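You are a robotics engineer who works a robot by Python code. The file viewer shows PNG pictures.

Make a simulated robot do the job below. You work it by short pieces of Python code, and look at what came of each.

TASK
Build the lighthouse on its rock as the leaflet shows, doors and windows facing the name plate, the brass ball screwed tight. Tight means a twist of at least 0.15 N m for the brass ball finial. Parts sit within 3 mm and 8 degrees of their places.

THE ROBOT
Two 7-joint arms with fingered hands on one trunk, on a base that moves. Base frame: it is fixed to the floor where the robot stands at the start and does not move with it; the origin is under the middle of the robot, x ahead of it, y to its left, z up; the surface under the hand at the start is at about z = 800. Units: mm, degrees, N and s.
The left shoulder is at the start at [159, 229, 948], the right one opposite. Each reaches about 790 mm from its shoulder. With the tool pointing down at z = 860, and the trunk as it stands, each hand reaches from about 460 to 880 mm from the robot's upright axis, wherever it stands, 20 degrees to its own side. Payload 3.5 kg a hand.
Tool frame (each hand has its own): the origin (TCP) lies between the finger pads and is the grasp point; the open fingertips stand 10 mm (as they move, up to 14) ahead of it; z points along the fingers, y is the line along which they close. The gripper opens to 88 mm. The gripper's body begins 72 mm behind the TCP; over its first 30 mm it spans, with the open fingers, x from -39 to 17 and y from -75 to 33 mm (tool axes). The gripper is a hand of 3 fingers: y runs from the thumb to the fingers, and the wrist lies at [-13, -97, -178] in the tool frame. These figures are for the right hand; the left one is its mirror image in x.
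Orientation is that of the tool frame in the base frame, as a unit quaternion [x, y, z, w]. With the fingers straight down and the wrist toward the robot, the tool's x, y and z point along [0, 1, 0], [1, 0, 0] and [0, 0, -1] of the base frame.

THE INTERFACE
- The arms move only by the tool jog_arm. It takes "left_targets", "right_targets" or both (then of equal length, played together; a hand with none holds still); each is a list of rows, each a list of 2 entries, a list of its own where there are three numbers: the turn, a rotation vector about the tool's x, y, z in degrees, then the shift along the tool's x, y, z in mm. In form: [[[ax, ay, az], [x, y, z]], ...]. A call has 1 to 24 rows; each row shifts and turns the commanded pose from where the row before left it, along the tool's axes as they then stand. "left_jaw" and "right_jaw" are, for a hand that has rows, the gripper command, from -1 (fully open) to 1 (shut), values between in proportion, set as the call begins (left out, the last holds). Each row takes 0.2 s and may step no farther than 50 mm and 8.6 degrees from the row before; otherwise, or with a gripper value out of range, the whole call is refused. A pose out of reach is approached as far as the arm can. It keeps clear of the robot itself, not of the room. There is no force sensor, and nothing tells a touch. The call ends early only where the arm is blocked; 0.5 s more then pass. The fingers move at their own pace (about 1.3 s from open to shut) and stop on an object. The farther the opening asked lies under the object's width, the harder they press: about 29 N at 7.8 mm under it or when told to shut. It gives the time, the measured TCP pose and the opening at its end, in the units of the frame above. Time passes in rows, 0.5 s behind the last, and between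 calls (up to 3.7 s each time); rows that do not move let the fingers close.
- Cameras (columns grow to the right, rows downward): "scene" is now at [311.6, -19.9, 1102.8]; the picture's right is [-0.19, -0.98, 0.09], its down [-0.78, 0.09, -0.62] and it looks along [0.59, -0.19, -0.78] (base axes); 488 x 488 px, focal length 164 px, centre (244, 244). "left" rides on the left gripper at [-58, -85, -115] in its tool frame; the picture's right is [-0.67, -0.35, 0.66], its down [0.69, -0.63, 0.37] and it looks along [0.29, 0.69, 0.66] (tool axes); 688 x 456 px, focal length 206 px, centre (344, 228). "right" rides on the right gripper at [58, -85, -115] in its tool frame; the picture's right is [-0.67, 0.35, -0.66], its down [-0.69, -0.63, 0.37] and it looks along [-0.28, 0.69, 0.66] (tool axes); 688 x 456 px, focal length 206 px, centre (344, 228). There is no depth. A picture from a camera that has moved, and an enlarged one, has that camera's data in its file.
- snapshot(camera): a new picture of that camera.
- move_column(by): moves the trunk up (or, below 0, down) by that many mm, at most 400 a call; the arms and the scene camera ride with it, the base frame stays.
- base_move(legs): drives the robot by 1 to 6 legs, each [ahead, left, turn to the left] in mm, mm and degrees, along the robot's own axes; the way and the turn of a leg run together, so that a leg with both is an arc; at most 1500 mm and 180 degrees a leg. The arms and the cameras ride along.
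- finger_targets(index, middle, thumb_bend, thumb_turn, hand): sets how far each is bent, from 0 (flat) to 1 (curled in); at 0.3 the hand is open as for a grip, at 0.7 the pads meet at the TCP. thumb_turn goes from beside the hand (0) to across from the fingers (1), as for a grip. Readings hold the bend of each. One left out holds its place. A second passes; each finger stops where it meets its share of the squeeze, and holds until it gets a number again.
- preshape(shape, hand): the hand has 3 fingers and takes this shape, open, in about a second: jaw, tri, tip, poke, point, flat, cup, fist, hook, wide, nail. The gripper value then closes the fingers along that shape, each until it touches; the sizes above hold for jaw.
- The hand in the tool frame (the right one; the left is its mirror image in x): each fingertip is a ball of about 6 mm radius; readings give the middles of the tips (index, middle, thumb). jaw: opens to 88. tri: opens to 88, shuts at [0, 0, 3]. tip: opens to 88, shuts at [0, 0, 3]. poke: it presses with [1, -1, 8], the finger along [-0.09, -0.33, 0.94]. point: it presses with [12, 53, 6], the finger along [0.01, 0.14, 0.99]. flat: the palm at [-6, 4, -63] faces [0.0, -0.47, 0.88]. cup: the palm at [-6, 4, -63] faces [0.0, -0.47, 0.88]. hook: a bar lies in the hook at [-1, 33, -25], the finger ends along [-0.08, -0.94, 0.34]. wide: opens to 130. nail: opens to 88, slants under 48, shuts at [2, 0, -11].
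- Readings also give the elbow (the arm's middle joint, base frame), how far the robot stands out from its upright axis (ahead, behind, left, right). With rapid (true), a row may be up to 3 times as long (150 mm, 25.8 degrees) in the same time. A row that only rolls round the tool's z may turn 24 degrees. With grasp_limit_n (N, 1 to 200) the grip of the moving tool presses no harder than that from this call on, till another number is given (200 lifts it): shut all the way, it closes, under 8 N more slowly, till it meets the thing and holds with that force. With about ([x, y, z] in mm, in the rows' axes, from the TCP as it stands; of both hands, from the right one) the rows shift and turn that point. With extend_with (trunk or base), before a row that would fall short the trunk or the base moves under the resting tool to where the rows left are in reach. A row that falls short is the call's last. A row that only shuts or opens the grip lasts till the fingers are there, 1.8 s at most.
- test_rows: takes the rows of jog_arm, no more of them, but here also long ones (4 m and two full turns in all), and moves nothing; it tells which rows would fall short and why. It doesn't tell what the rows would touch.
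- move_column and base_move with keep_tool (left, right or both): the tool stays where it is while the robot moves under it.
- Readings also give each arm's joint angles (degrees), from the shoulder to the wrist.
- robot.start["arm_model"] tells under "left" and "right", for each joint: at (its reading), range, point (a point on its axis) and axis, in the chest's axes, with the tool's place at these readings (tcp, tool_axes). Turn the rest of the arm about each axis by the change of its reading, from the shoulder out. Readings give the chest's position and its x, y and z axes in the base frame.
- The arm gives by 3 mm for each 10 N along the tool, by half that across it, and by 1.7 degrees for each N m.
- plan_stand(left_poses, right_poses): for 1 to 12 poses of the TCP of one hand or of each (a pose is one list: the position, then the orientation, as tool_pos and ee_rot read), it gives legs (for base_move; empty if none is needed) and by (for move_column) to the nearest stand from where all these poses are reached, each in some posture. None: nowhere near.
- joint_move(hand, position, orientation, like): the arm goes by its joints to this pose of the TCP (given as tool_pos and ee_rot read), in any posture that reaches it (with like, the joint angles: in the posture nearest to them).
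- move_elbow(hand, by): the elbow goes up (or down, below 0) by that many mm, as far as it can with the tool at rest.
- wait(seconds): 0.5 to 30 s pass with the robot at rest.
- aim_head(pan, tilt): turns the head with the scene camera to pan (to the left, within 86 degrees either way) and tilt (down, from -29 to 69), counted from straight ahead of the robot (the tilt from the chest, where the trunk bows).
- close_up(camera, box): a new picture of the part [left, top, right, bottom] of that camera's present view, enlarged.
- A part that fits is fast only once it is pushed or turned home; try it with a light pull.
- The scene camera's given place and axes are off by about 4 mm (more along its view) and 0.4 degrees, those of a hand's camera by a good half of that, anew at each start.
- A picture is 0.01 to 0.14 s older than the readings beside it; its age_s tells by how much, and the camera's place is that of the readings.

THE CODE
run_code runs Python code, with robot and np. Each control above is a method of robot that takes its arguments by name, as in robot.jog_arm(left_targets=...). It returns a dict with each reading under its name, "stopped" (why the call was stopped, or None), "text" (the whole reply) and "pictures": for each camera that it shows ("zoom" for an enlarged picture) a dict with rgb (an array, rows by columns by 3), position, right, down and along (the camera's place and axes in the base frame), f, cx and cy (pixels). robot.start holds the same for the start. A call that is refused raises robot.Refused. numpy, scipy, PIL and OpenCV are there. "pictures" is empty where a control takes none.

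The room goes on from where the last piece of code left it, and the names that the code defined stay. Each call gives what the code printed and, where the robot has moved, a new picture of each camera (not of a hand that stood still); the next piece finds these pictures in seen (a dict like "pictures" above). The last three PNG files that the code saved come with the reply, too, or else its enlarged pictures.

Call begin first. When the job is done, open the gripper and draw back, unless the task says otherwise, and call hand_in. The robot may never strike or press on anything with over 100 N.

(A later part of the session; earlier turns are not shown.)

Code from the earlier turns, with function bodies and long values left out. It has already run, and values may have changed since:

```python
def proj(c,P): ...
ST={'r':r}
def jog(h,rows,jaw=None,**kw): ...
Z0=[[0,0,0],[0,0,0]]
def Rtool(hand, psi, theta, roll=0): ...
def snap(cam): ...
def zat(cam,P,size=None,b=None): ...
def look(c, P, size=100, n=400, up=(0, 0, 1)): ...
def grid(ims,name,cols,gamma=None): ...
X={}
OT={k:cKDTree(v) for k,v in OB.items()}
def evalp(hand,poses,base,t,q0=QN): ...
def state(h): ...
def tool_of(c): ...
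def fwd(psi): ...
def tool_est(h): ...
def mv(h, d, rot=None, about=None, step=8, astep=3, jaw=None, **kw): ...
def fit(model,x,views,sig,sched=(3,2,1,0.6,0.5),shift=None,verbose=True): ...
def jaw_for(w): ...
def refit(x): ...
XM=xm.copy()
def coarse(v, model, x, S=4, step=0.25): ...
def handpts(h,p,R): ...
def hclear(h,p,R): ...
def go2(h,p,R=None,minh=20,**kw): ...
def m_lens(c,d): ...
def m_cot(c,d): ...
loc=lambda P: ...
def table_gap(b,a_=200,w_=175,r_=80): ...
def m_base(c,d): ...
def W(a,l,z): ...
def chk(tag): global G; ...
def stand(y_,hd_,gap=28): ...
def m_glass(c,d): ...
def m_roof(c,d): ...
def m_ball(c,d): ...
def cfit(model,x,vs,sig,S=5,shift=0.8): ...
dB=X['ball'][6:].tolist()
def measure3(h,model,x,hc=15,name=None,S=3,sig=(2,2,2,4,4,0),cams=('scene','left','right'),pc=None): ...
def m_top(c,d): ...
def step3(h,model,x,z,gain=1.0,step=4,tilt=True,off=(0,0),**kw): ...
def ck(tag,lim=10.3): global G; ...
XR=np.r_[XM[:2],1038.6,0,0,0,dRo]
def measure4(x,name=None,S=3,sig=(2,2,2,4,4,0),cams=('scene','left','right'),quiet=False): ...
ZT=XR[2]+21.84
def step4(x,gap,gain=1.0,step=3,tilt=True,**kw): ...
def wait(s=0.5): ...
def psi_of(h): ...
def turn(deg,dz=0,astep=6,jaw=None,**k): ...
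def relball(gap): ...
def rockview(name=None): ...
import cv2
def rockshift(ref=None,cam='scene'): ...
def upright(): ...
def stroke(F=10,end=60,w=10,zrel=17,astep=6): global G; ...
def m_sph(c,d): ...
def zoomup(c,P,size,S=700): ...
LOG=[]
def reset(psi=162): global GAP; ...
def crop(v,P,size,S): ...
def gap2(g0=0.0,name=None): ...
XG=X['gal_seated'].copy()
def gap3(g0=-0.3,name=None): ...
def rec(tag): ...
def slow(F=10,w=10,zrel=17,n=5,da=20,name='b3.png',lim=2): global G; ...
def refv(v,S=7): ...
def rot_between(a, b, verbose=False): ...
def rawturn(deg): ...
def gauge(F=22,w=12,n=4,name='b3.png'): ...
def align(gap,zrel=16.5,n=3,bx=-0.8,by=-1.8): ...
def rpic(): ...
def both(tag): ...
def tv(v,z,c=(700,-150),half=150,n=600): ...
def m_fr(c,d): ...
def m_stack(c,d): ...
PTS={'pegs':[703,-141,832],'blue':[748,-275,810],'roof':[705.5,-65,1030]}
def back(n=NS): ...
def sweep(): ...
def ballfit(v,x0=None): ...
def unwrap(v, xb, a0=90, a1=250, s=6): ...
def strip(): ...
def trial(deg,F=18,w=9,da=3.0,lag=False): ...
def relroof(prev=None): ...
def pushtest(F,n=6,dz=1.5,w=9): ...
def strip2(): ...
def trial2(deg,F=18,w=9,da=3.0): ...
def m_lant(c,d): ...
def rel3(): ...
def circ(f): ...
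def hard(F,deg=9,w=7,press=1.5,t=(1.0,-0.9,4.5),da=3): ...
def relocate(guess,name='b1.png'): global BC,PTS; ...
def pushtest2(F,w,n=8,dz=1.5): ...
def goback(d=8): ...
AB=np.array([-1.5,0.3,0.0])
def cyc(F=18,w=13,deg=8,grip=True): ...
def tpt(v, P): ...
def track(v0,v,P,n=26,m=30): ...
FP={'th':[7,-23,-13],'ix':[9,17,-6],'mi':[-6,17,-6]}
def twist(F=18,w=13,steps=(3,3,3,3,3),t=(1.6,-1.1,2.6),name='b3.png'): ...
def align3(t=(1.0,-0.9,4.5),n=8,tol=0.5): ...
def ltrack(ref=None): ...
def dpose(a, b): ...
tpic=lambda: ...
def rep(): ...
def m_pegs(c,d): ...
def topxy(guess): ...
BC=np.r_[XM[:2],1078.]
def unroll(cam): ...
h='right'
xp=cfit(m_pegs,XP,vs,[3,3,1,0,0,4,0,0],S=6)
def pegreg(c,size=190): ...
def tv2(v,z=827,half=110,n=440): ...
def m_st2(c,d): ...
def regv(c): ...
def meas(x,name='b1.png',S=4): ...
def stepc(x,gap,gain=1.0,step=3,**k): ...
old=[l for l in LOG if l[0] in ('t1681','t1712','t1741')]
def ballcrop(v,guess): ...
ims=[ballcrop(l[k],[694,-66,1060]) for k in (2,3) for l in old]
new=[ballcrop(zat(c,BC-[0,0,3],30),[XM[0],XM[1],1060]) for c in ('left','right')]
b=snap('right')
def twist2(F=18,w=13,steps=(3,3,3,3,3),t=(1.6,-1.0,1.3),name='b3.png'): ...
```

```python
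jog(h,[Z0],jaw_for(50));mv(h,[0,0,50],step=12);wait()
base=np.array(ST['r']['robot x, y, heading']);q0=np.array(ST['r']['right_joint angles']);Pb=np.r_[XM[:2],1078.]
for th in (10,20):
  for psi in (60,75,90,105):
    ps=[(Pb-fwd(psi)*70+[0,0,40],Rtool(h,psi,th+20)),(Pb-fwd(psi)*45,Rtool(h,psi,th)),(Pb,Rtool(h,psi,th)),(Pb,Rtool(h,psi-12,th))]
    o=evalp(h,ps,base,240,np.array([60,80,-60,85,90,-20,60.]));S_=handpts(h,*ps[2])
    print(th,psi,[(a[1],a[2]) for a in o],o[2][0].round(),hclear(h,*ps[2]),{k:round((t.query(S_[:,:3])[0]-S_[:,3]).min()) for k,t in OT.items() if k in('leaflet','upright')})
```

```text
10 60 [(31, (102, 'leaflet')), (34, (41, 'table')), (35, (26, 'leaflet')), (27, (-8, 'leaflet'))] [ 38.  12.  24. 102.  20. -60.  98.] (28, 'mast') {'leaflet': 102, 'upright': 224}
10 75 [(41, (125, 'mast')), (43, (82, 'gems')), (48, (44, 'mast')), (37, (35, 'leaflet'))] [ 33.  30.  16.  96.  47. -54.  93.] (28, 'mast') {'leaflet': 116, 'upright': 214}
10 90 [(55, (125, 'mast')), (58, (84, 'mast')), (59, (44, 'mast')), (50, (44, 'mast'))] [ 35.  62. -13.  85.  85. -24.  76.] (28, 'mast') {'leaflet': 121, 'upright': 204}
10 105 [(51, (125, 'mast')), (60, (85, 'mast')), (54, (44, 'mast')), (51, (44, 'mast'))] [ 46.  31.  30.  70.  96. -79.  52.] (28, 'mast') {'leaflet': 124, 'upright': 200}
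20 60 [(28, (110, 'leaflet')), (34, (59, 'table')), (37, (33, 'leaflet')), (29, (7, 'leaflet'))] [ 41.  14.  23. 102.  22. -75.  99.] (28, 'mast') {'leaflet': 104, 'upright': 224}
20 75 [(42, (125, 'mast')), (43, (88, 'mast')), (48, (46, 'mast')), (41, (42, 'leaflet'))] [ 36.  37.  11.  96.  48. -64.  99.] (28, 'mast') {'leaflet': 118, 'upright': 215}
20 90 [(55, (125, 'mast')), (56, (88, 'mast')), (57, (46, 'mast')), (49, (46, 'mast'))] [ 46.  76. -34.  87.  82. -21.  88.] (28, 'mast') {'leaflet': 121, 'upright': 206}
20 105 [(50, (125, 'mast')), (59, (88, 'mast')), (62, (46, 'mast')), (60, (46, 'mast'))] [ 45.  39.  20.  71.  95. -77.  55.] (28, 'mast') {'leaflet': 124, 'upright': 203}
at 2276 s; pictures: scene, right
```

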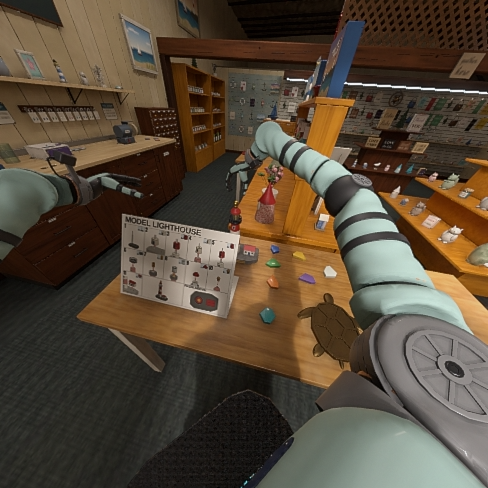

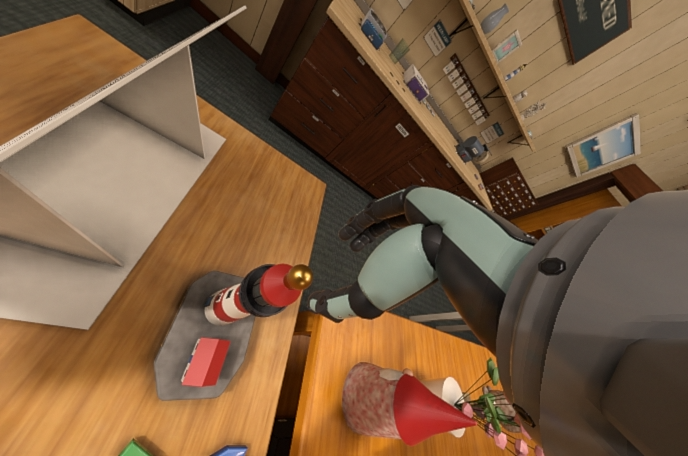

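```python
go2(h,[700,-140,1150],Rtool(h,125,70));go2(h,[706,-145,1115],Rtool(h,102,35));Rs=Rtool(h,98,10)
go2(h,Pb-fwd(98)*45,Rs);wait();a=rel3();print(a)
jog(h,[[[0,0,0],[a[0][0]-0.5,a[0][1]+1,(a[0][2]-12)/3]],[[0,0,0],[0,0,(a[0][2]-12)/3]],[[0,0,0],[0,0,(a[0][2]-12)/3]]]);wait();print(rel3(),ST['r']['right_joint angles'],state(h))
grid([zat(c,BC,130) for c in ('scene','left','right')],'b2.png',2,0.8)
```

```text
right at [ 698.2 -140.6 1150.3] err [-1.8 -0.6  0.3] rot err [ 0.  -0.1 -0.1] w 48.4 q [91.9, 81.2, -69.2, 61.8, 134.8, -76.2, 28.8] elbow [416.7, -405.6, 1243.2]
   clearance (157, 'mast')
right at [ 705.9 -145.1 1113.5] err [-0.1 -0.1 -1.5] rot err [-0.  -0.2 -0.2] w 48.4 q [69.1, 91.1, -62.7, 76.0, 147.7, -38.3, 32.8] elbow [390.9, -464.4, 1213.0]
   clearance (138, 'mast')
right at [ 697.8 -107.7 1080.2] err [-1.  -0.3  2.2] rot err [0.  0.5 0.1] w 48.4 q [37.3, 75.2, -26.9, 78.5, 152.0, -24.5, 22.1] elbow [390.7, -463.5, 1106.9]
   clearance (90, 'mast')
(array([ 7.7,  0.5, 41.8]), 83)
(array([ 1.3,  0.4, 12.3]), 74) [41.0, 73.1, -28.9, 79.9, 141.2, -21.4, 30.5] (62, 'mast')
at 2283 s; pictures: scene, right, b2.png
```

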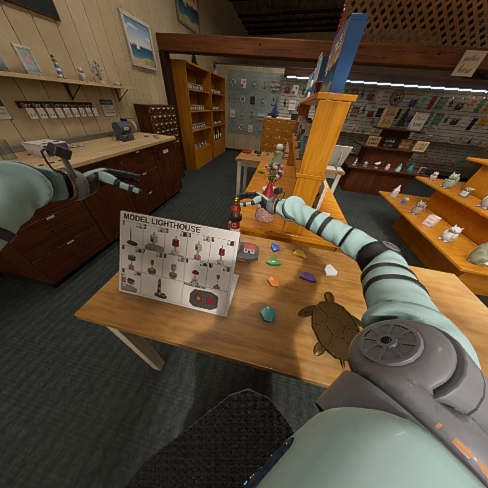

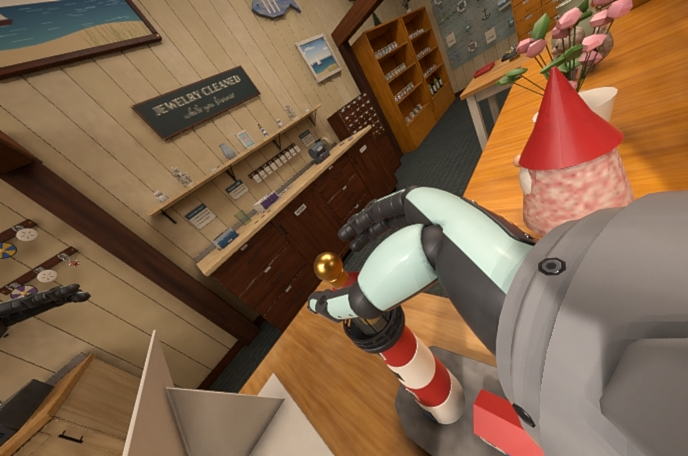

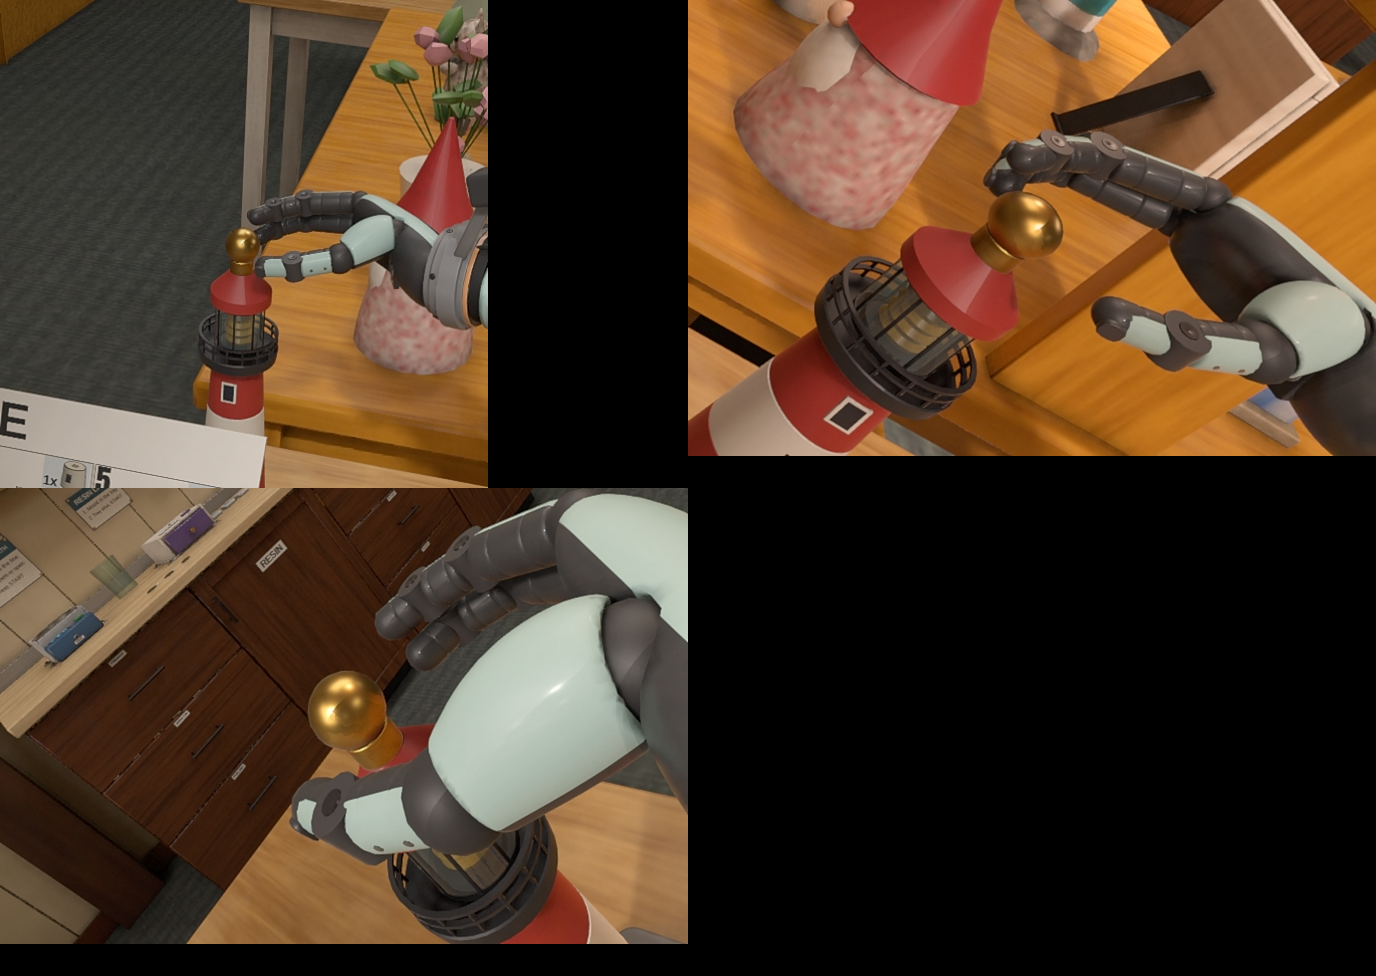

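```python
def rel4(ret=False):
    v=zat('right',BC-[0,0,3],45);p,R=tool_of(v);xb=np.r_[XM[0],XM[1],ZT+1.5,0,0,0,dB]
    o,r_,u,s=coarse(v,m_sph,xb,8);xb[:3]+=o[0]*r_+o[1]*u
    for it in range(3): xb=fit(m_sph,xb,[v],[4,4,4,0,0,0,0,0,0,0],(1,.6,.4),verbose=False)
    c=R.T@(xb[:3]+[0,0,18.03]-p)
    return (c,ST['inl'][0],v,xb) if ret else (c,ST['inl'][0])
def align4(t,n=8,tol=0.5):
    t=np.array(t,float)
    for i in range(n):
        a,k=rel4();e=a-t
        if k>22 and np.abs(e).max()<tol: return a
        assert k>18 and np.abs(e).max()<14,('bad fit',a,k)
        jog('right',[[[0,0,0],(e*0.8).tolist()]]);wait()
    a,k=rel4();assert np.abs(a-t).max()<1.0,('not aligned',a);return a
print(rel4(),rel4(),rel3())
print(align4((1.0,-1.0,1.8)),rel4(),rel3())
c,k,v,xb=rel4(True);print(np.degrees(np.arctan2(*(v['position']-xb[:3])[1::-1])))
def strip4():
    c,k,v,xb=rel4(True);return unwrap(v,xb,170,310)
grid([strip4()],'b2.png',1,0.7);grid([crop(v,xb[:3]+[0,0,13],44,500),look(zat('scene',BC,80),BC,80,500)['rgb'],look(zat('left',BC,80),BC,80,500)['rgb']],'b3.png',3,0.7)
```

```text
(array([ 1.5,  0.1, 11.9]), 39) (array([ 1.5,  0. , 11.9]), 40) (array([ 1.3,  0.4, 12.4]), 73)
[ 1.1 -1.2  2.1] (array([ 1.1, -1.2,  2.1]), 40) (array([ 1.3, -1.6,  1.6]), 63)
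-121.66687773271009
at 2285 s; pictures: scene, right, b2.png, b3.png
```

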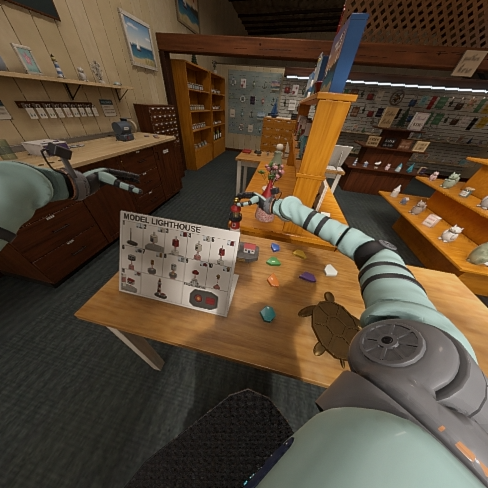

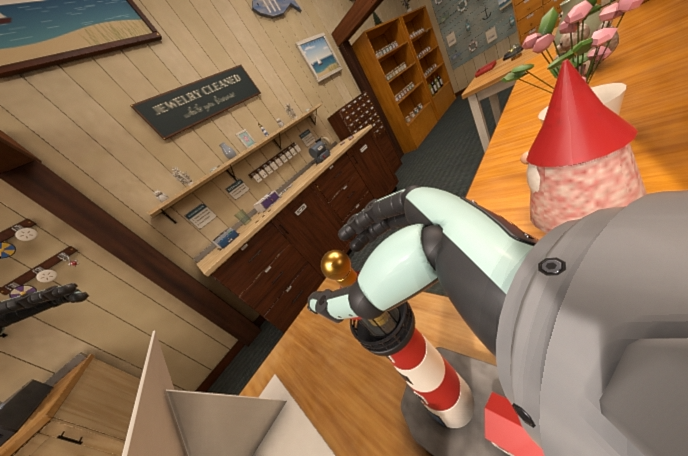

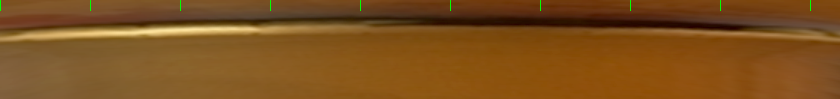

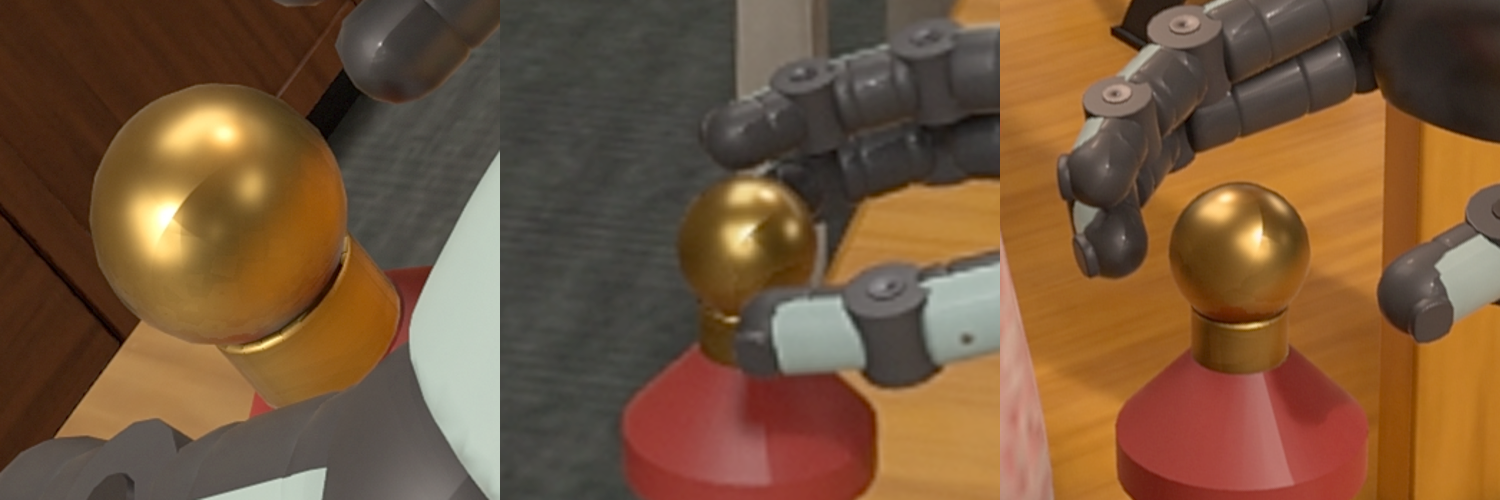

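```python
DN=tool_est(h)[1].T@[0,0,-1];CB=[-0.3,0.4,2.0]
def sturn(d,n=1): return jog(h,[[(DN*d/n).tolist(),[0,0,0]]]*n,about=CB)
def strip4():
    c,k,v,xb=rel4(True);im=unwrap(v,xb,180,260,9)[8:60].astype(float);im=(im-im.min())/(im.max()-im.min());return cv2.resize((255*im**0.7).astype(np.uint8),None,fx=1,fy=2)
SS4=[]
def side(F,w,steps,t=(1.0,-1.0,1.8)):
    sturn(-3);sturn(3);wait();a=align4(t,tol=0.6);RS=rockshift();SS4.append(strip4());c0=snap(h)
    r=jog(h,[Z0]*5,jaw_for(w),grasp_limit_n=F);c=circ(r['right_fingertips']);done=0
    with np.printoptions(precision=2): print('grip',a,r['right_gripper_width'],r['right_fingertips'],c[0],'rot',rot_between(c0,snap(h))[0],rockshift(RS))
    pic=lambda:np.vstack([look(zat(c_,BC,70),BC,70,300)['rgb'] for c_ in ('scene','left')]);ims=[pic()]
    for d in steps:
        c1=snap(h);r=sturn(d);done+=d;s=rockshift(RS);ims.append(pic());sh=[np.abs(np.array(t_.split(']')[0].split(),float)).max() for t_ in s.split('[')[1:]]
        with np.printoptions(precision=2): print(done,'turned',round(rot_between(c1,snap(h))[0]@DN,2),r['right_gripper_width'],r['right_fingertips'],s)
        if sh[2]>3 or r['right_gripper_width']<w+0.5: print('stop');break
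    wait();c0=snap(h);jog(h,[Z0]*2,jaw_for(40));wait();sb=rot_between(c0,snap(h))
    with np.printoptions(precision=2): print('spring-back',sb,'about vertical %.2f'%(sb[0]@DN),rel4()[0])
    sturn(-(done+3),3);sturn(3);wait();print(rockshift(RS));SS4.append(strip4());grid(SS4[-6:],'b2.png',1);grid(ims,'b3.png',4,0.7)
side(14,13,(3,3,3))
```

```text
grip [ 1.27 -1.43  1.94] 16.2 [[4.6, 13.0, 3.7], [-9.4, 13.5, 2.7], [0.2, -12.7, 2.7]] [-2.84  1.05] rot [-0.01  0.05 -0.02] pegs [ 0. -0.](0.99) blue [-0.1  0.1](0.99) roof [ 0.1 -0.1](0.86)
3 turned 2.77 16.2 [[4.6, 13.0, 3.7], [-9.4, 13.5, 2.7], [0.2, -12.7, 2.7]] pegs [ 0.1 -0.1](0.99) blue [-0.3  0.1](0.99) roof [ 0.1 -0.1](0.85)
6 turned 2.78 16.0 [[6.0, 13.3, 4.1], [-9.6, 12.9, 3.0], [0.3, -13.0, 2.5]] pegs [ 0.1 -0.1](0.98) blue [-0.3  0.1](0.98) roof [ 0. -0.](0.82)
9 turned 2.28 15.6 [[6.0, 13.3, 4.1], [-9.6, 12.9, 3.0], [-0.9, -13.2, 2.1]] pegs [0.1 0.1](0.97) blue [-0.5 -0. ](0.96) roof [ 0. -0.](0.82)
spring-back (array([ 0.05, -0.12, -0.05]), 273) about vertical -0.06 [ 1.48 -1.72  2.51]
pegs [ 0.1 -0.1](0.98) blue [-0.3  1.2](0.98) roof [0.2 0.1](0.90)
at 2296 s; pictures: scene, right, b2.png, b3.png
```

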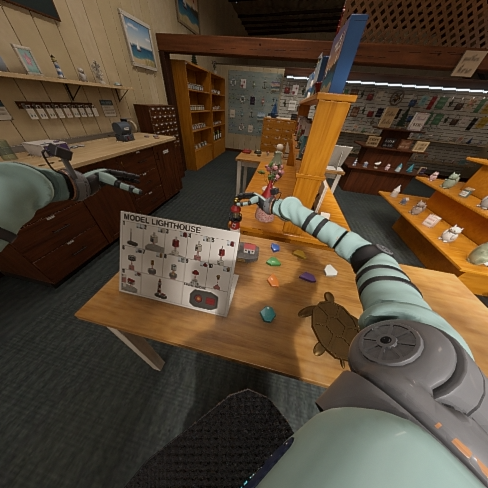

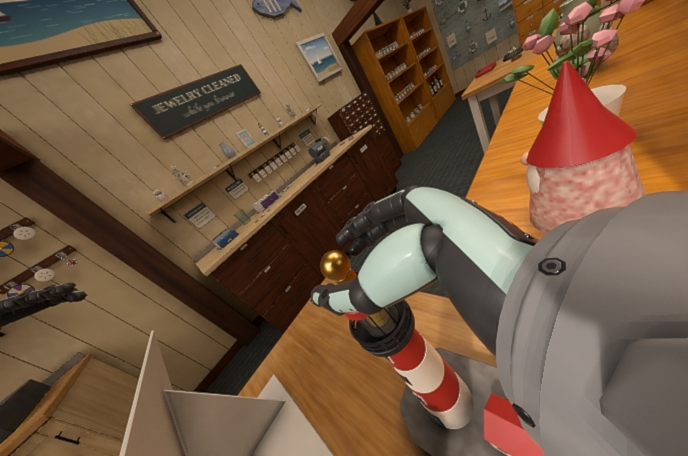

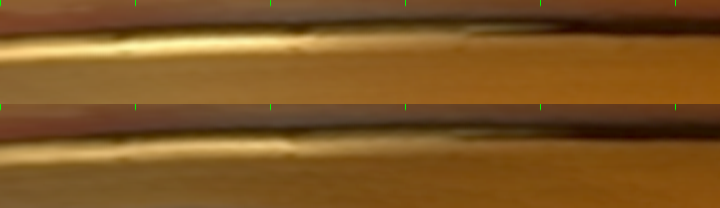

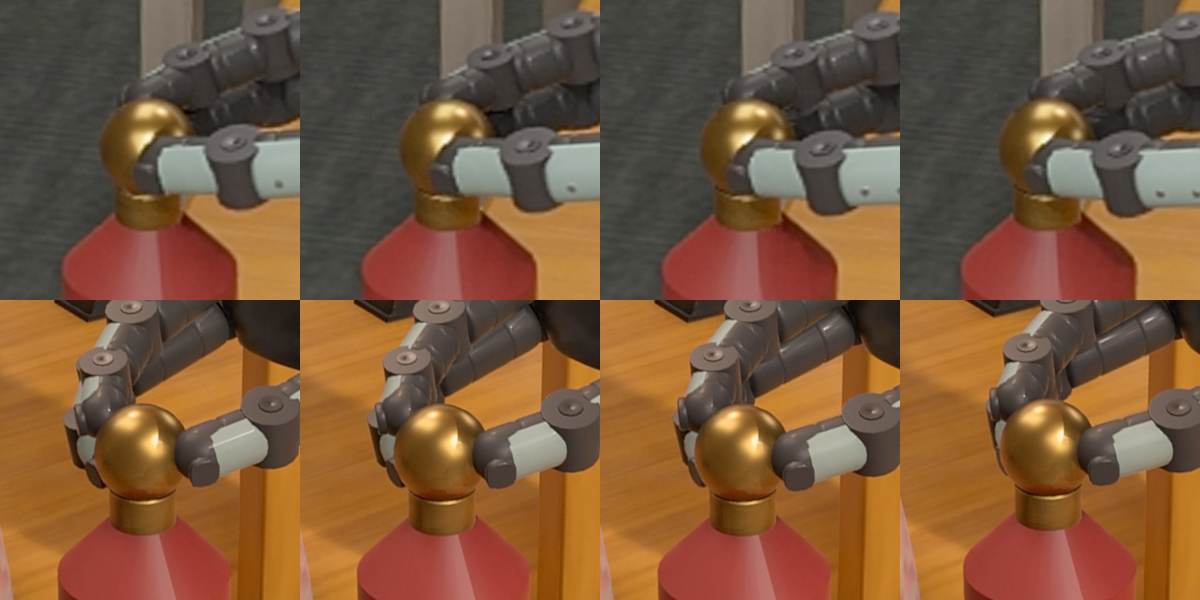

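```python
side(22,12,(4,4,4,4),t=(1.8,-1.0,1.6))
```

```text
grip [ 1.28 -0.82  1.99] 15.2 [[4.0, 14.4, 3.9], [-9.1, 13.9, 2.5], [0.6, -12.2, 2.0]] [-2.07  1.66] rot [ 0.03  0.05 -0.01] pegs [ 0.1 -0. ](1.00) blue [-0.1  0.1](0.99) roof [ 0.1 -0. ](0.89)
4 turned 1.71 15.4 [[5.9, 14.3, 4.3], [-9.8, 14.3, 2.5], [1.0, -13.0, 1.8]] pegs [ 0.1 -0.1](1.00) blue [-0.1  0.1](0.99) roof [ 0.2 -0.1](0.88)
8 turned 2.12 15.3 [[6.5, 13.2, 3.2], [-9.8, 14.3, 2.5], [0.2, -13.3, 2.0]] pegs [-0.5  0. ](0.99) blue [-0.5  0.1](0.97) roof [-0.4 -0.1](0.89)
12 turned 1.94 16.5 [[5.7, 13.3, 2.8], [-8.5, 14.3, 2.5], [0.4, -11.9, 1.5]] pegs [-0.8  0.1](0.96) blue [-0.6  0. ](0.95) roof [-0.7  0. ](0.85)
16 turned 3.66 15.9 [[4.8, 13.3, 2.1], [-10.5, 13.1, 1.9], [0.4, -11.9, 1.5]] pegs [-1.  0.](0.97) blue [-0.   0.2](0.92) roof [-0.6 -0.1](0.86)
spring-back (array([-0.11, -0.09,  0.06]), 273) about vertical 0.11 [ 1.61 -1.84  3.3 ]
pegs [-1.9  0.1](0.95) blue [ 1.  -4.4](0.98) roof [-1.6 -1. ](0.91)
at 2307 s; pictures: scene, b2.png, b3.png
```

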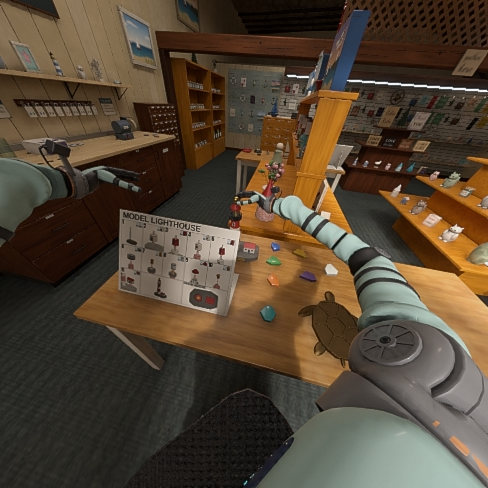

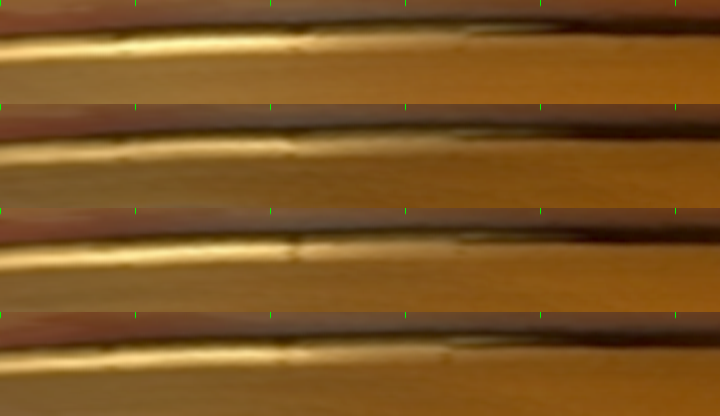

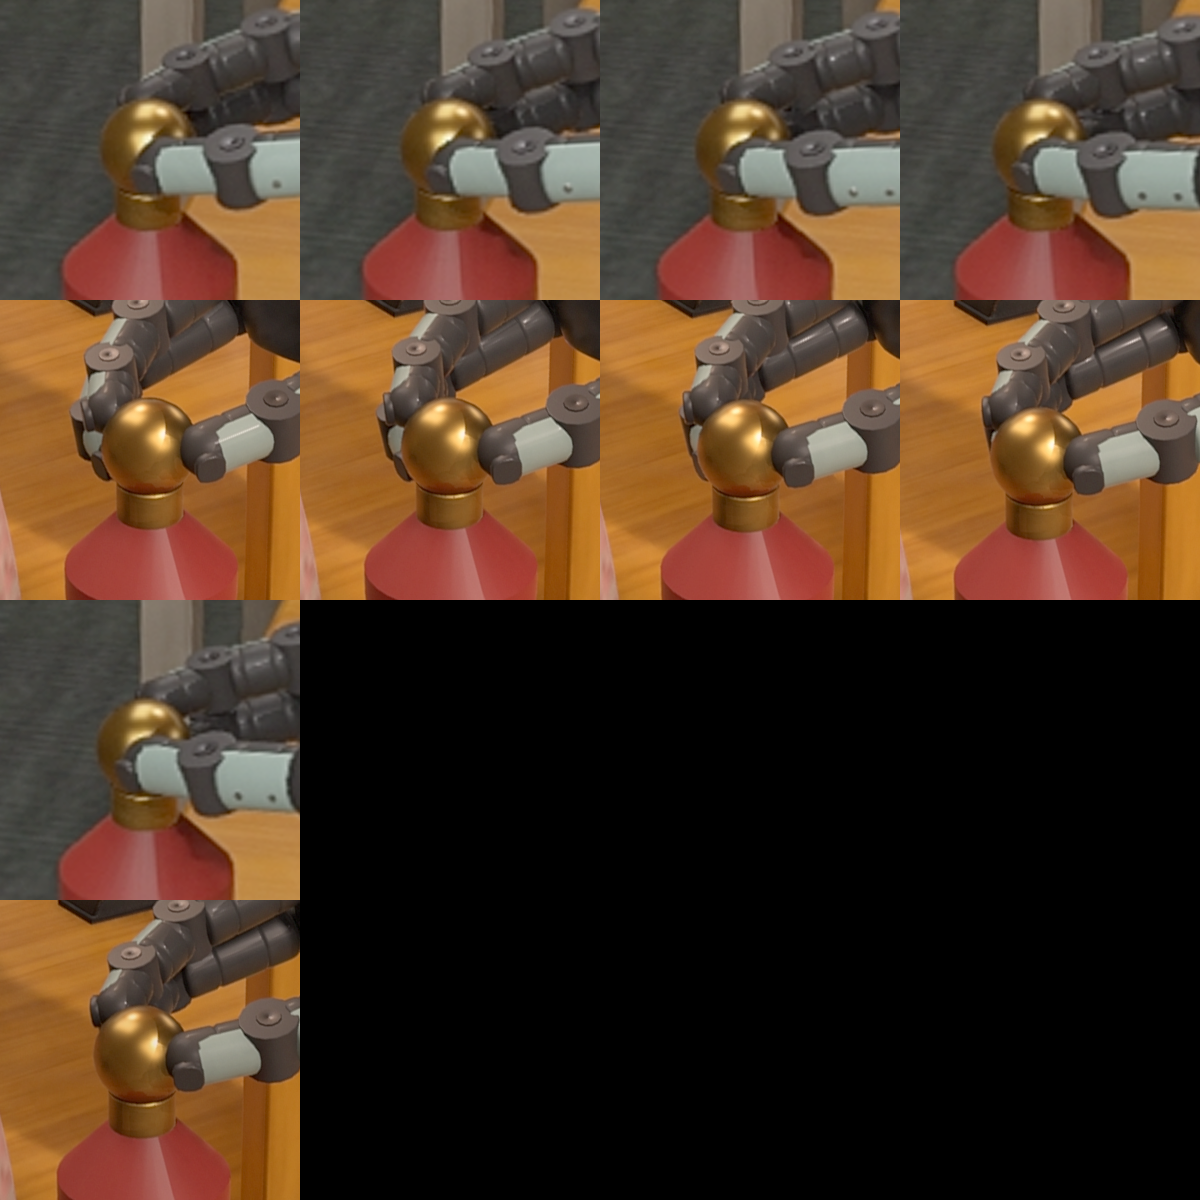

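```python
jog(h,[Z0]*2,jaw_for(70));mv(h,-fwd(98)*75,step=12);wait()
P=topxy(XM[:2]);print(P);XM[:2]=XR[:2]=XG[:2]=P[:,:2].mean(0);BC=np.r_[XM[:2],1078.]
Pd=np.r_[XM[:2],934.];Rs=Rtool(h,100,15)
o=evalp(h,[(Pd-fwd(100)*75,Rs),(Pd,Rs),(Pd,Rtool(h,82,15))],base,240,np.array(ST['r']['right_joint angles']));print([(a[1],a[2]) for a in o],hclear(h,Pd,Rs))
for R_ in (Rs,Rtool(h,82,15)):
    S_=handpts(h,Pd,R_);print({k:round((t.query(S_[:,:3])[0]-S_[:,3]).min()) for k,t in OT.items()})
go2(h,Pd-fwd(100)*78+[0,0,10],Rs);wait()
```

```text
[[693.2 -61.6 117. ]
 [692.8 -61.7 105. ]]
[(55, (60, 'cottage')), (47, (34, 'cottage')), (43, (34, 'mast'))] (19, 'mast')
{'leaflet': 133, 'table': 113, 'shelftable': 158, 'gnome': 232, 'upright': 202, 'mast': 19, 'gems': 142, 'rock': 89, 'cottage': 54}
{'leaflet': 128, 'table': 113, 'shelftable': 164, 'gnome': 243, 'upright': 210, 'mast': 19, 'gems': 146, 'rock': 89, 'cottage': 60}
right at [ 706.5 -137.5  944.4] err [-0.   0.9  0.4] rot err [0.3 0.2 0.3] w 67.9 q [29.2, 53.0, -4.5, 61.8, 135.5, -46.4, 17.0] elbow [367.7, -420.0, 999.4]
   clearance (73, 'cottage')
at 2313 s; pictures: scene, right, 6875_zoom.png, 6877_zoom.png
```

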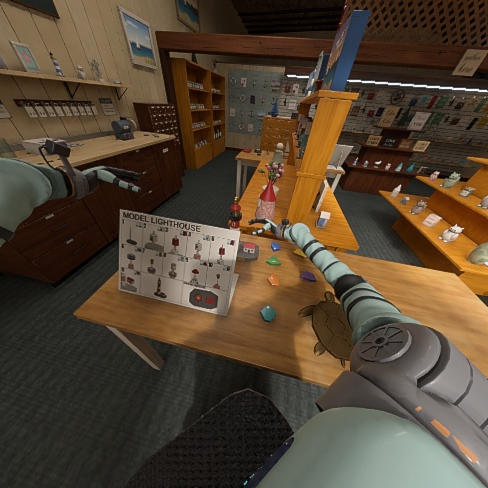

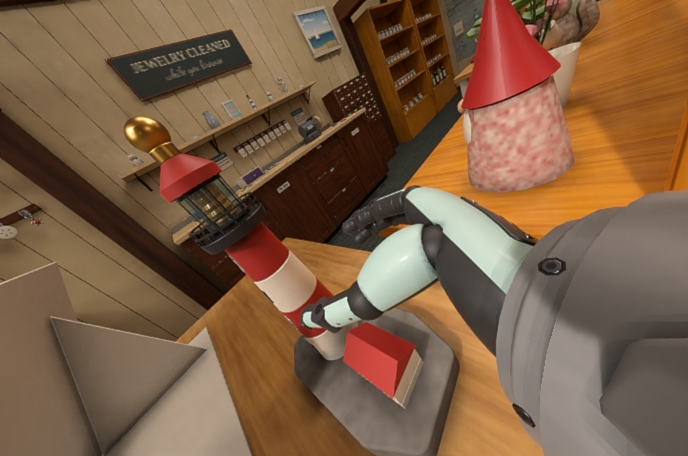

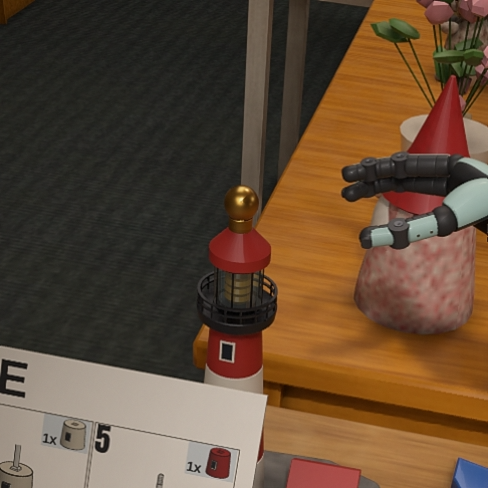

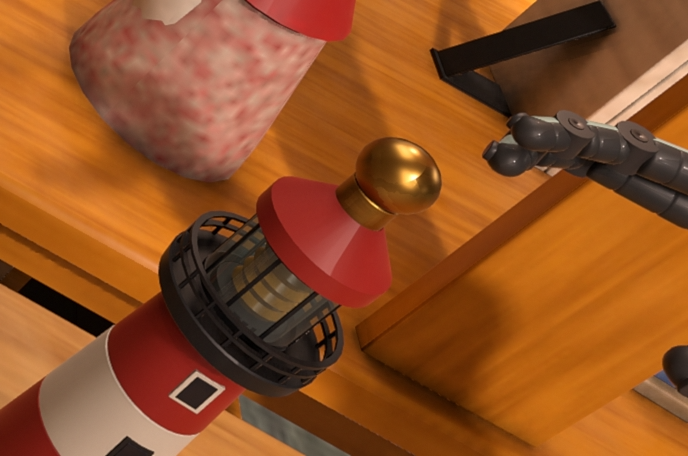

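```python
Rs=Rtool(h,110,15);go2(h,Pd-fwd(110)*70,Rs);go2(h,Pd-fwd(110)*2,Rs,minh=12);wait()
def m_up(c,d): return m_stack(c,d)[3:]
def reld():
    v=zat('right',[XM[0],XM[1],940],140);xs=np.r_[XM[0],XM[1],826.5,0,0,0,0,42,84,126];o,r_,u,s=coarse(v,m_up,xs,5);xs[:3]+=o[0]*r_+o[1]*u
    xs=fit(m_up,xs,[v],[3,3,2,0,0,0,0,0,0,0],(1.5,1,.6,.5),verbose=False);p,R=tool_of(v);return R.T@(np.r_[xs[:2],p[2]]-p),ST['inl'][0]
for i in range(2):
    a,k=reld();print(a,k);e=a-[0.3,-1,1.5];jog(h,[[[0,0,0],[0,e[1],e[2]]]]);wait()
print(reld());DN=tool_est(h)[1].T@[0,0,-1];CB=[0.3,0.4,1.5]
def drumtest(F,deg):
    sturn(-3);sturn(3);wait();RS=rockshift();c0=snap(h);a=reld()[0];r=jog(h,[Z0]*2,jaw_for(52));r=jog(h,[Z0]*8,jaw_for(35),grasp_limit_n=F)
    with np.printoptions(precision=2): print(F,'N grip',a,r['right_gripper_width'],r['right_fingertips'],'rot',rot_between(c0,snap(h))[0])
    for i in range(2):
        r=sturn(deg/2,2);print('  ',r['right_gripper_width'],r['right_fingertips'],reld(),rockshift(RS))
    wait();c0=snap(h);a=reld()[0];jog(h,[Z0]*3,jaw_for(60));wait();sb=rot_between(c0,snap(h))
    with np.printoptions(precision=2): print('   spring-back',sb,'about vertical %.2f'%(sb[0]@DN),reld()[0]-a)
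    sturn(-deg,4);wait()
drumtest(6,14);drumtest(12,14)
```

```text
right at [ 718.8 -128.2  934.2] err [ 1.9 -0.8  0.2] rot err [ 0.3 -0.6  0.2] w 67.9 q [45.4, 48.0, -4.7, 32.3, 144.7, -72.3, 7.7] elbow [406.9, -359.1, 1032.4]
   clearance (65, 'cottage')
right at [691.8 -65.3 935.2] err [-1.9 -1.8  1.2] rot err [-0.4  0.1 -0.3] w 67.9 q [40.0, 45.7, -8.5, 50.8, 135.7, -56.0, 13.7] elbow [389.0, -360.5, 1004.1]
   clearance (37, 'cottage')
[0.6 3.1 2.2] 59
[ 0.3 -1.6  1.2] 67
(array([ 0.3, -1.5,  1.3]), 67)
6 N grip [ 0.37 -1.34  1.43] 39.7 [[4.7, 24.1, 2.4], [-8.1, 25.7, 2.8], [0.5, -28.5, 1.7]] rot [ 0.02 -0.02  0.  ]
   39.4 [[5.4, 25.0, 3.2], [-8.1, 25.7, 2.8], [0.3, -26.9, 1.7]] (array([ 0.1, -1.5,  0.3]), 62) pegs [ 0.3 -0.3](0.95) blue [-0.1  0.4](0.76) roof [ 0.3 -0.5](0.98)
   39.4 [[6.2, 25.2, 3.2], [-8.1, 25.7, 2.8], [0.3, -26.9, 1.7]] (array([-0. , -1.1, -0.1]), 63) pegs [ 0.7 -0.6](0.89) blue [-0.5  0.6](0.53) roof [ 0.7 -0.7](0.97)
   spring-back (array([-0.07, -0.04,  0.09]), 151) about vertical 0.09 [0.24 0.78 0.85]
12 N grip [ 0.15 -0.57  0.55] 38.2 [[5.1, 23.6, 2.8], [-9.4, 25.8, 2.6], [0.3, -26.1, 3.6]] rot [ 0.01  0.   -0.02]
   37.6 [[5.1, 23.6, 2.8], [-9.4, 25.8, 2.6], [0.6, -26.1, 1.6]] (array([-0.4, -0.7, -1.3]), 62) pegs [ 0.4 -0.4](0.93) blue [0.2 0.5](0.77) roof [ 0.5 -0.5](0.98)
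   37.2 [[5.1, 23.6, 2.8], [-9.4, 25.8, 2.6], [0.2, -25.1, 2.2]] (array([-0.6, -0.5, -2.2]), 63) pegs [ 2.4 -1.3](0.89) blue [-1.5  1.4](0.48) roof [ 2.5 -1.4](0.97)
   spring-back (array([-0.21, -0.01,  0.11]), 99) about vertical 0.23 [ 0.72 -0.51  2.65]
at 2340 s; pictures: scene, right, 6950_zoom.png, 6954_zoom.png, 6959_zoom.png
```

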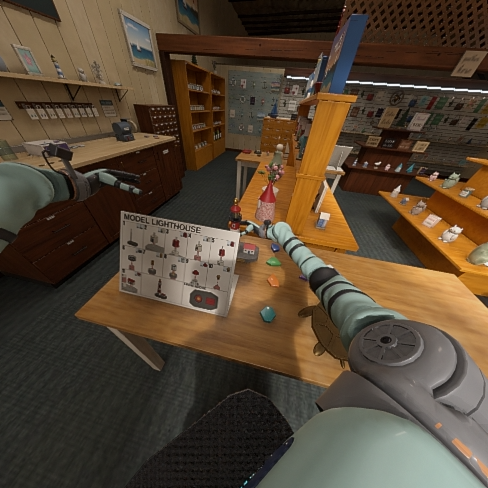

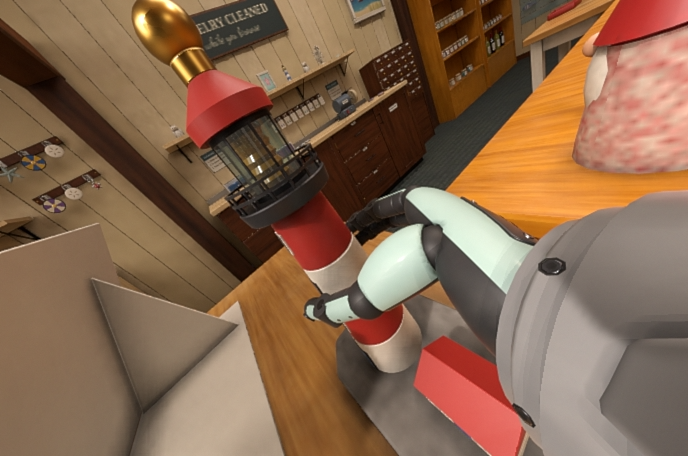

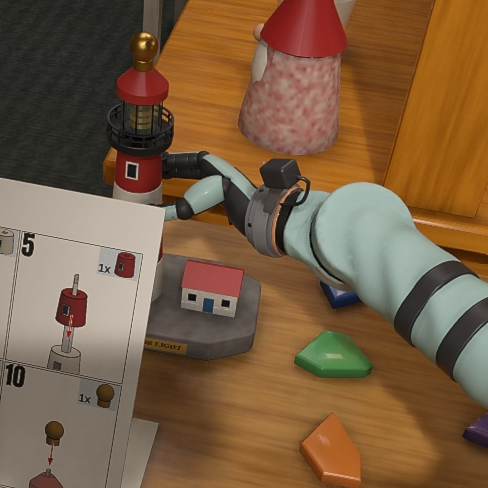

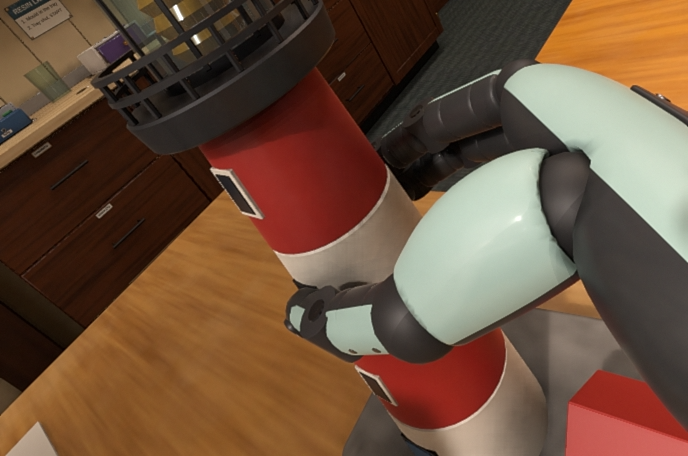

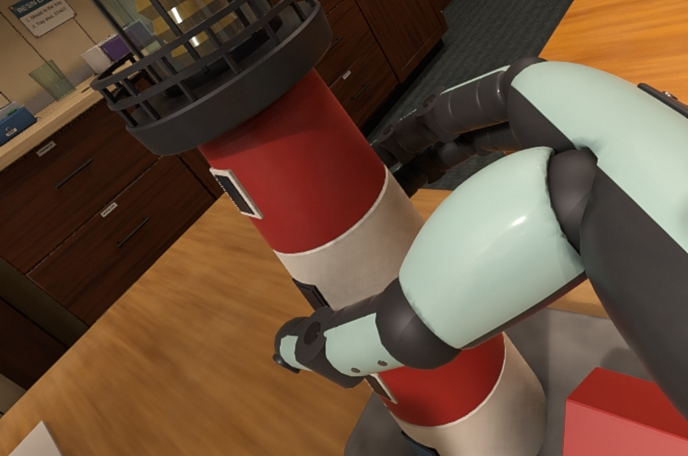

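```python
jog(h,[Z0]*2,jaw_for(72),grasp_limit_n=20);mv(h,-fwd(110)*80+[0,0,15],step=12);wait()
P=topxy(XM[:2]);print(P);XM[:2]=XR[:2]=XG[:2]=P[:,:2].mean(0);BC=np.r_[XM[:2],1078.]
q0=np.array(ST['r']['right_joint angles'])
for P_,R_ in (([690,-75,1135],Rtool(h,100,85)),([660,-110,1090],Rtool(h,110,80)),([640,-120,1020],Rtool(h,120,75)),([625,-125,980],Rtool(h,130,70))):
    cam=np.array(P_)+R_@[58,-85,-115];o=evalp(h,[(P_,R_)],base,240,np.array([70,90,-70,95,90,-50,70.]));print(P_,cam.round(),round(np.degrees(np.arctan2(*(cam[:2]-XM[:2])[::-1]))%360),o[0][1:3],hclear(h,P_,R_))
```

```text
[[693.1 -61.8 112. ]
 [692.7 -61.8 105. ]]
[690, -75, 1135] [ 598.  -43. 1255.] 169 (66, (111, 'mast')) (56, 'mast')
[660, -110, 1090] [ 567. -104. 1213.] 199 (58, (93, 'mast')) (11, 'mast')
[640, -120, 1020] [ 553. -140. 1146.] 209 (53, (72, 'mast')) (-2, 'mast')
[625, -125, 980] [ 550. -168. 1108.] 217 (50, (64, 'leaflet')) (3, 'mast')
at 2343 s; pictures: scene, right, 6968_zoom.png, 6970_zoom.png
```

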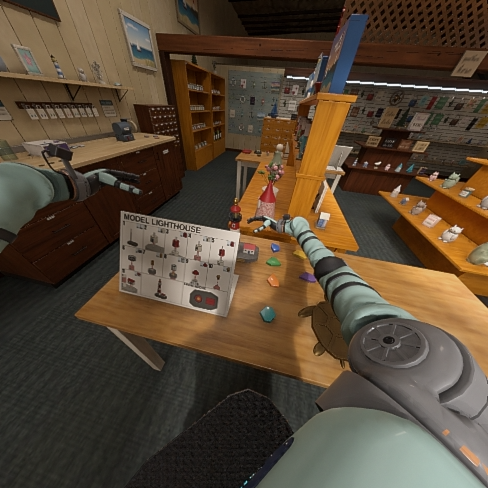

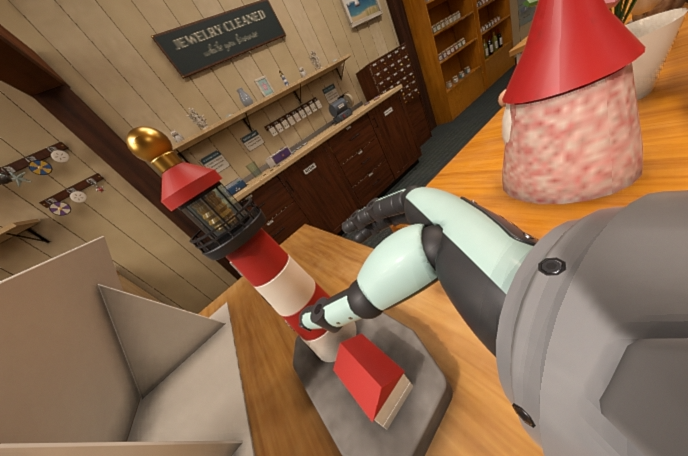

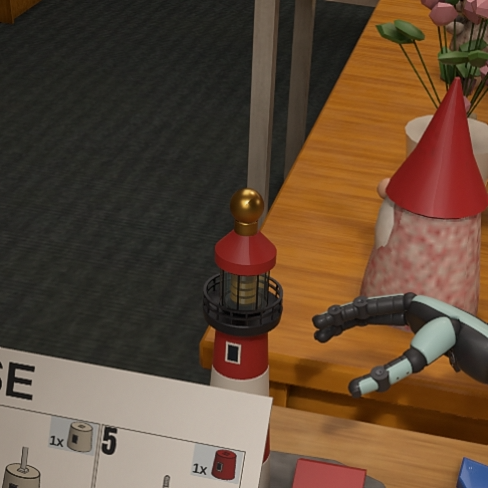

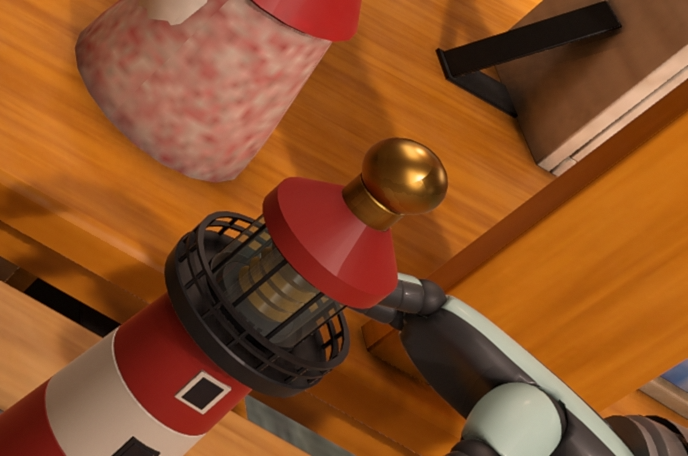

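```python
mv(h,[0,0,45],step=15);wait();print(snap(h)['position'])
grid([look(zat(h,[XM[0],XM[1],z],s),[XM[0],XM[1],z],s,620)['rgb'] for z,s in ((1065,60),(1020,80))],'b3.png',2,0.7)
go2(h,[660,-170,985],Rtool(h,100,40));go2(h,[610,-150,945],Rtool(h,95,55),minh=15);wait()
vs=[zat(c,[684,-138,850],120) for c in ('scene','left','right')]
xc2=cfit(m_cot,X['cot_seated'],vs,[3,3,1,1,1,3]+[0]*6,S=5)
d=xc2[:2]-XM[:2];print('cottage from mast',np.hypot(*d),'rock heading by mast-cottage line',np.degrees(np.arctan2(d[1],d[0]))%360-90,'before',np.degrees(np.arctan2(-138.78+62.7,683.73-692.6))%360-90)
xp[5]=xc2[5];grid([unroll('right'),unroll('left'),unroll('scene')],'b2.png',3,0.7)
```

```text
[ 670.9 -254.7 1081.9]
right at [ 660.7 -169.7  982. ] err [ 0.7  0.3 -3. ] rot err [ 0.2 -0.4 -0.2] w 71.8 q [21.6, 79.6, -16.1, 89.5, 109.0, -34.8, 48.5] elbow [360.1, -505.2, 1104.7]
   clearance (131, 'mast')
right at [ 609.6 -153.1  947.7] err [-0.4 -3.1  2.7] rot err [-0.4  0.4 -0. ] w 72.3 q [25.4, 85.4, -27.0, 107.2, 70.0, -43.3, 93.7] elbow [361.0, -510.3, 1133.2]
   clearance (55, 'leaflet')
[683.31, -137.09, 826.29, 0.1, 0.05, 172.79, 18.85, 25.74, 27.76, 20.59, 27.2, 43.25] sd [0.41, 0.14, 0.36, 0.11, 0.09, 0.12] inl [67, 108, 83] of 106 rms 0.10
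cottage from mast 75.92376156884362 rock heading by mast-cottage line 172.73092659096898 before 173.35003291184046
right [694.1 -62.  825.3] [132] view heading -146.20152361513553
left [692.5 -60.8 827.1] [112] view heading 134.5693065327259
scene [693.4 -61.3 826.9] [49] view heading -175.7076895681649
at 2348 s; pictures: scene, right, b3.png, b2.png
```

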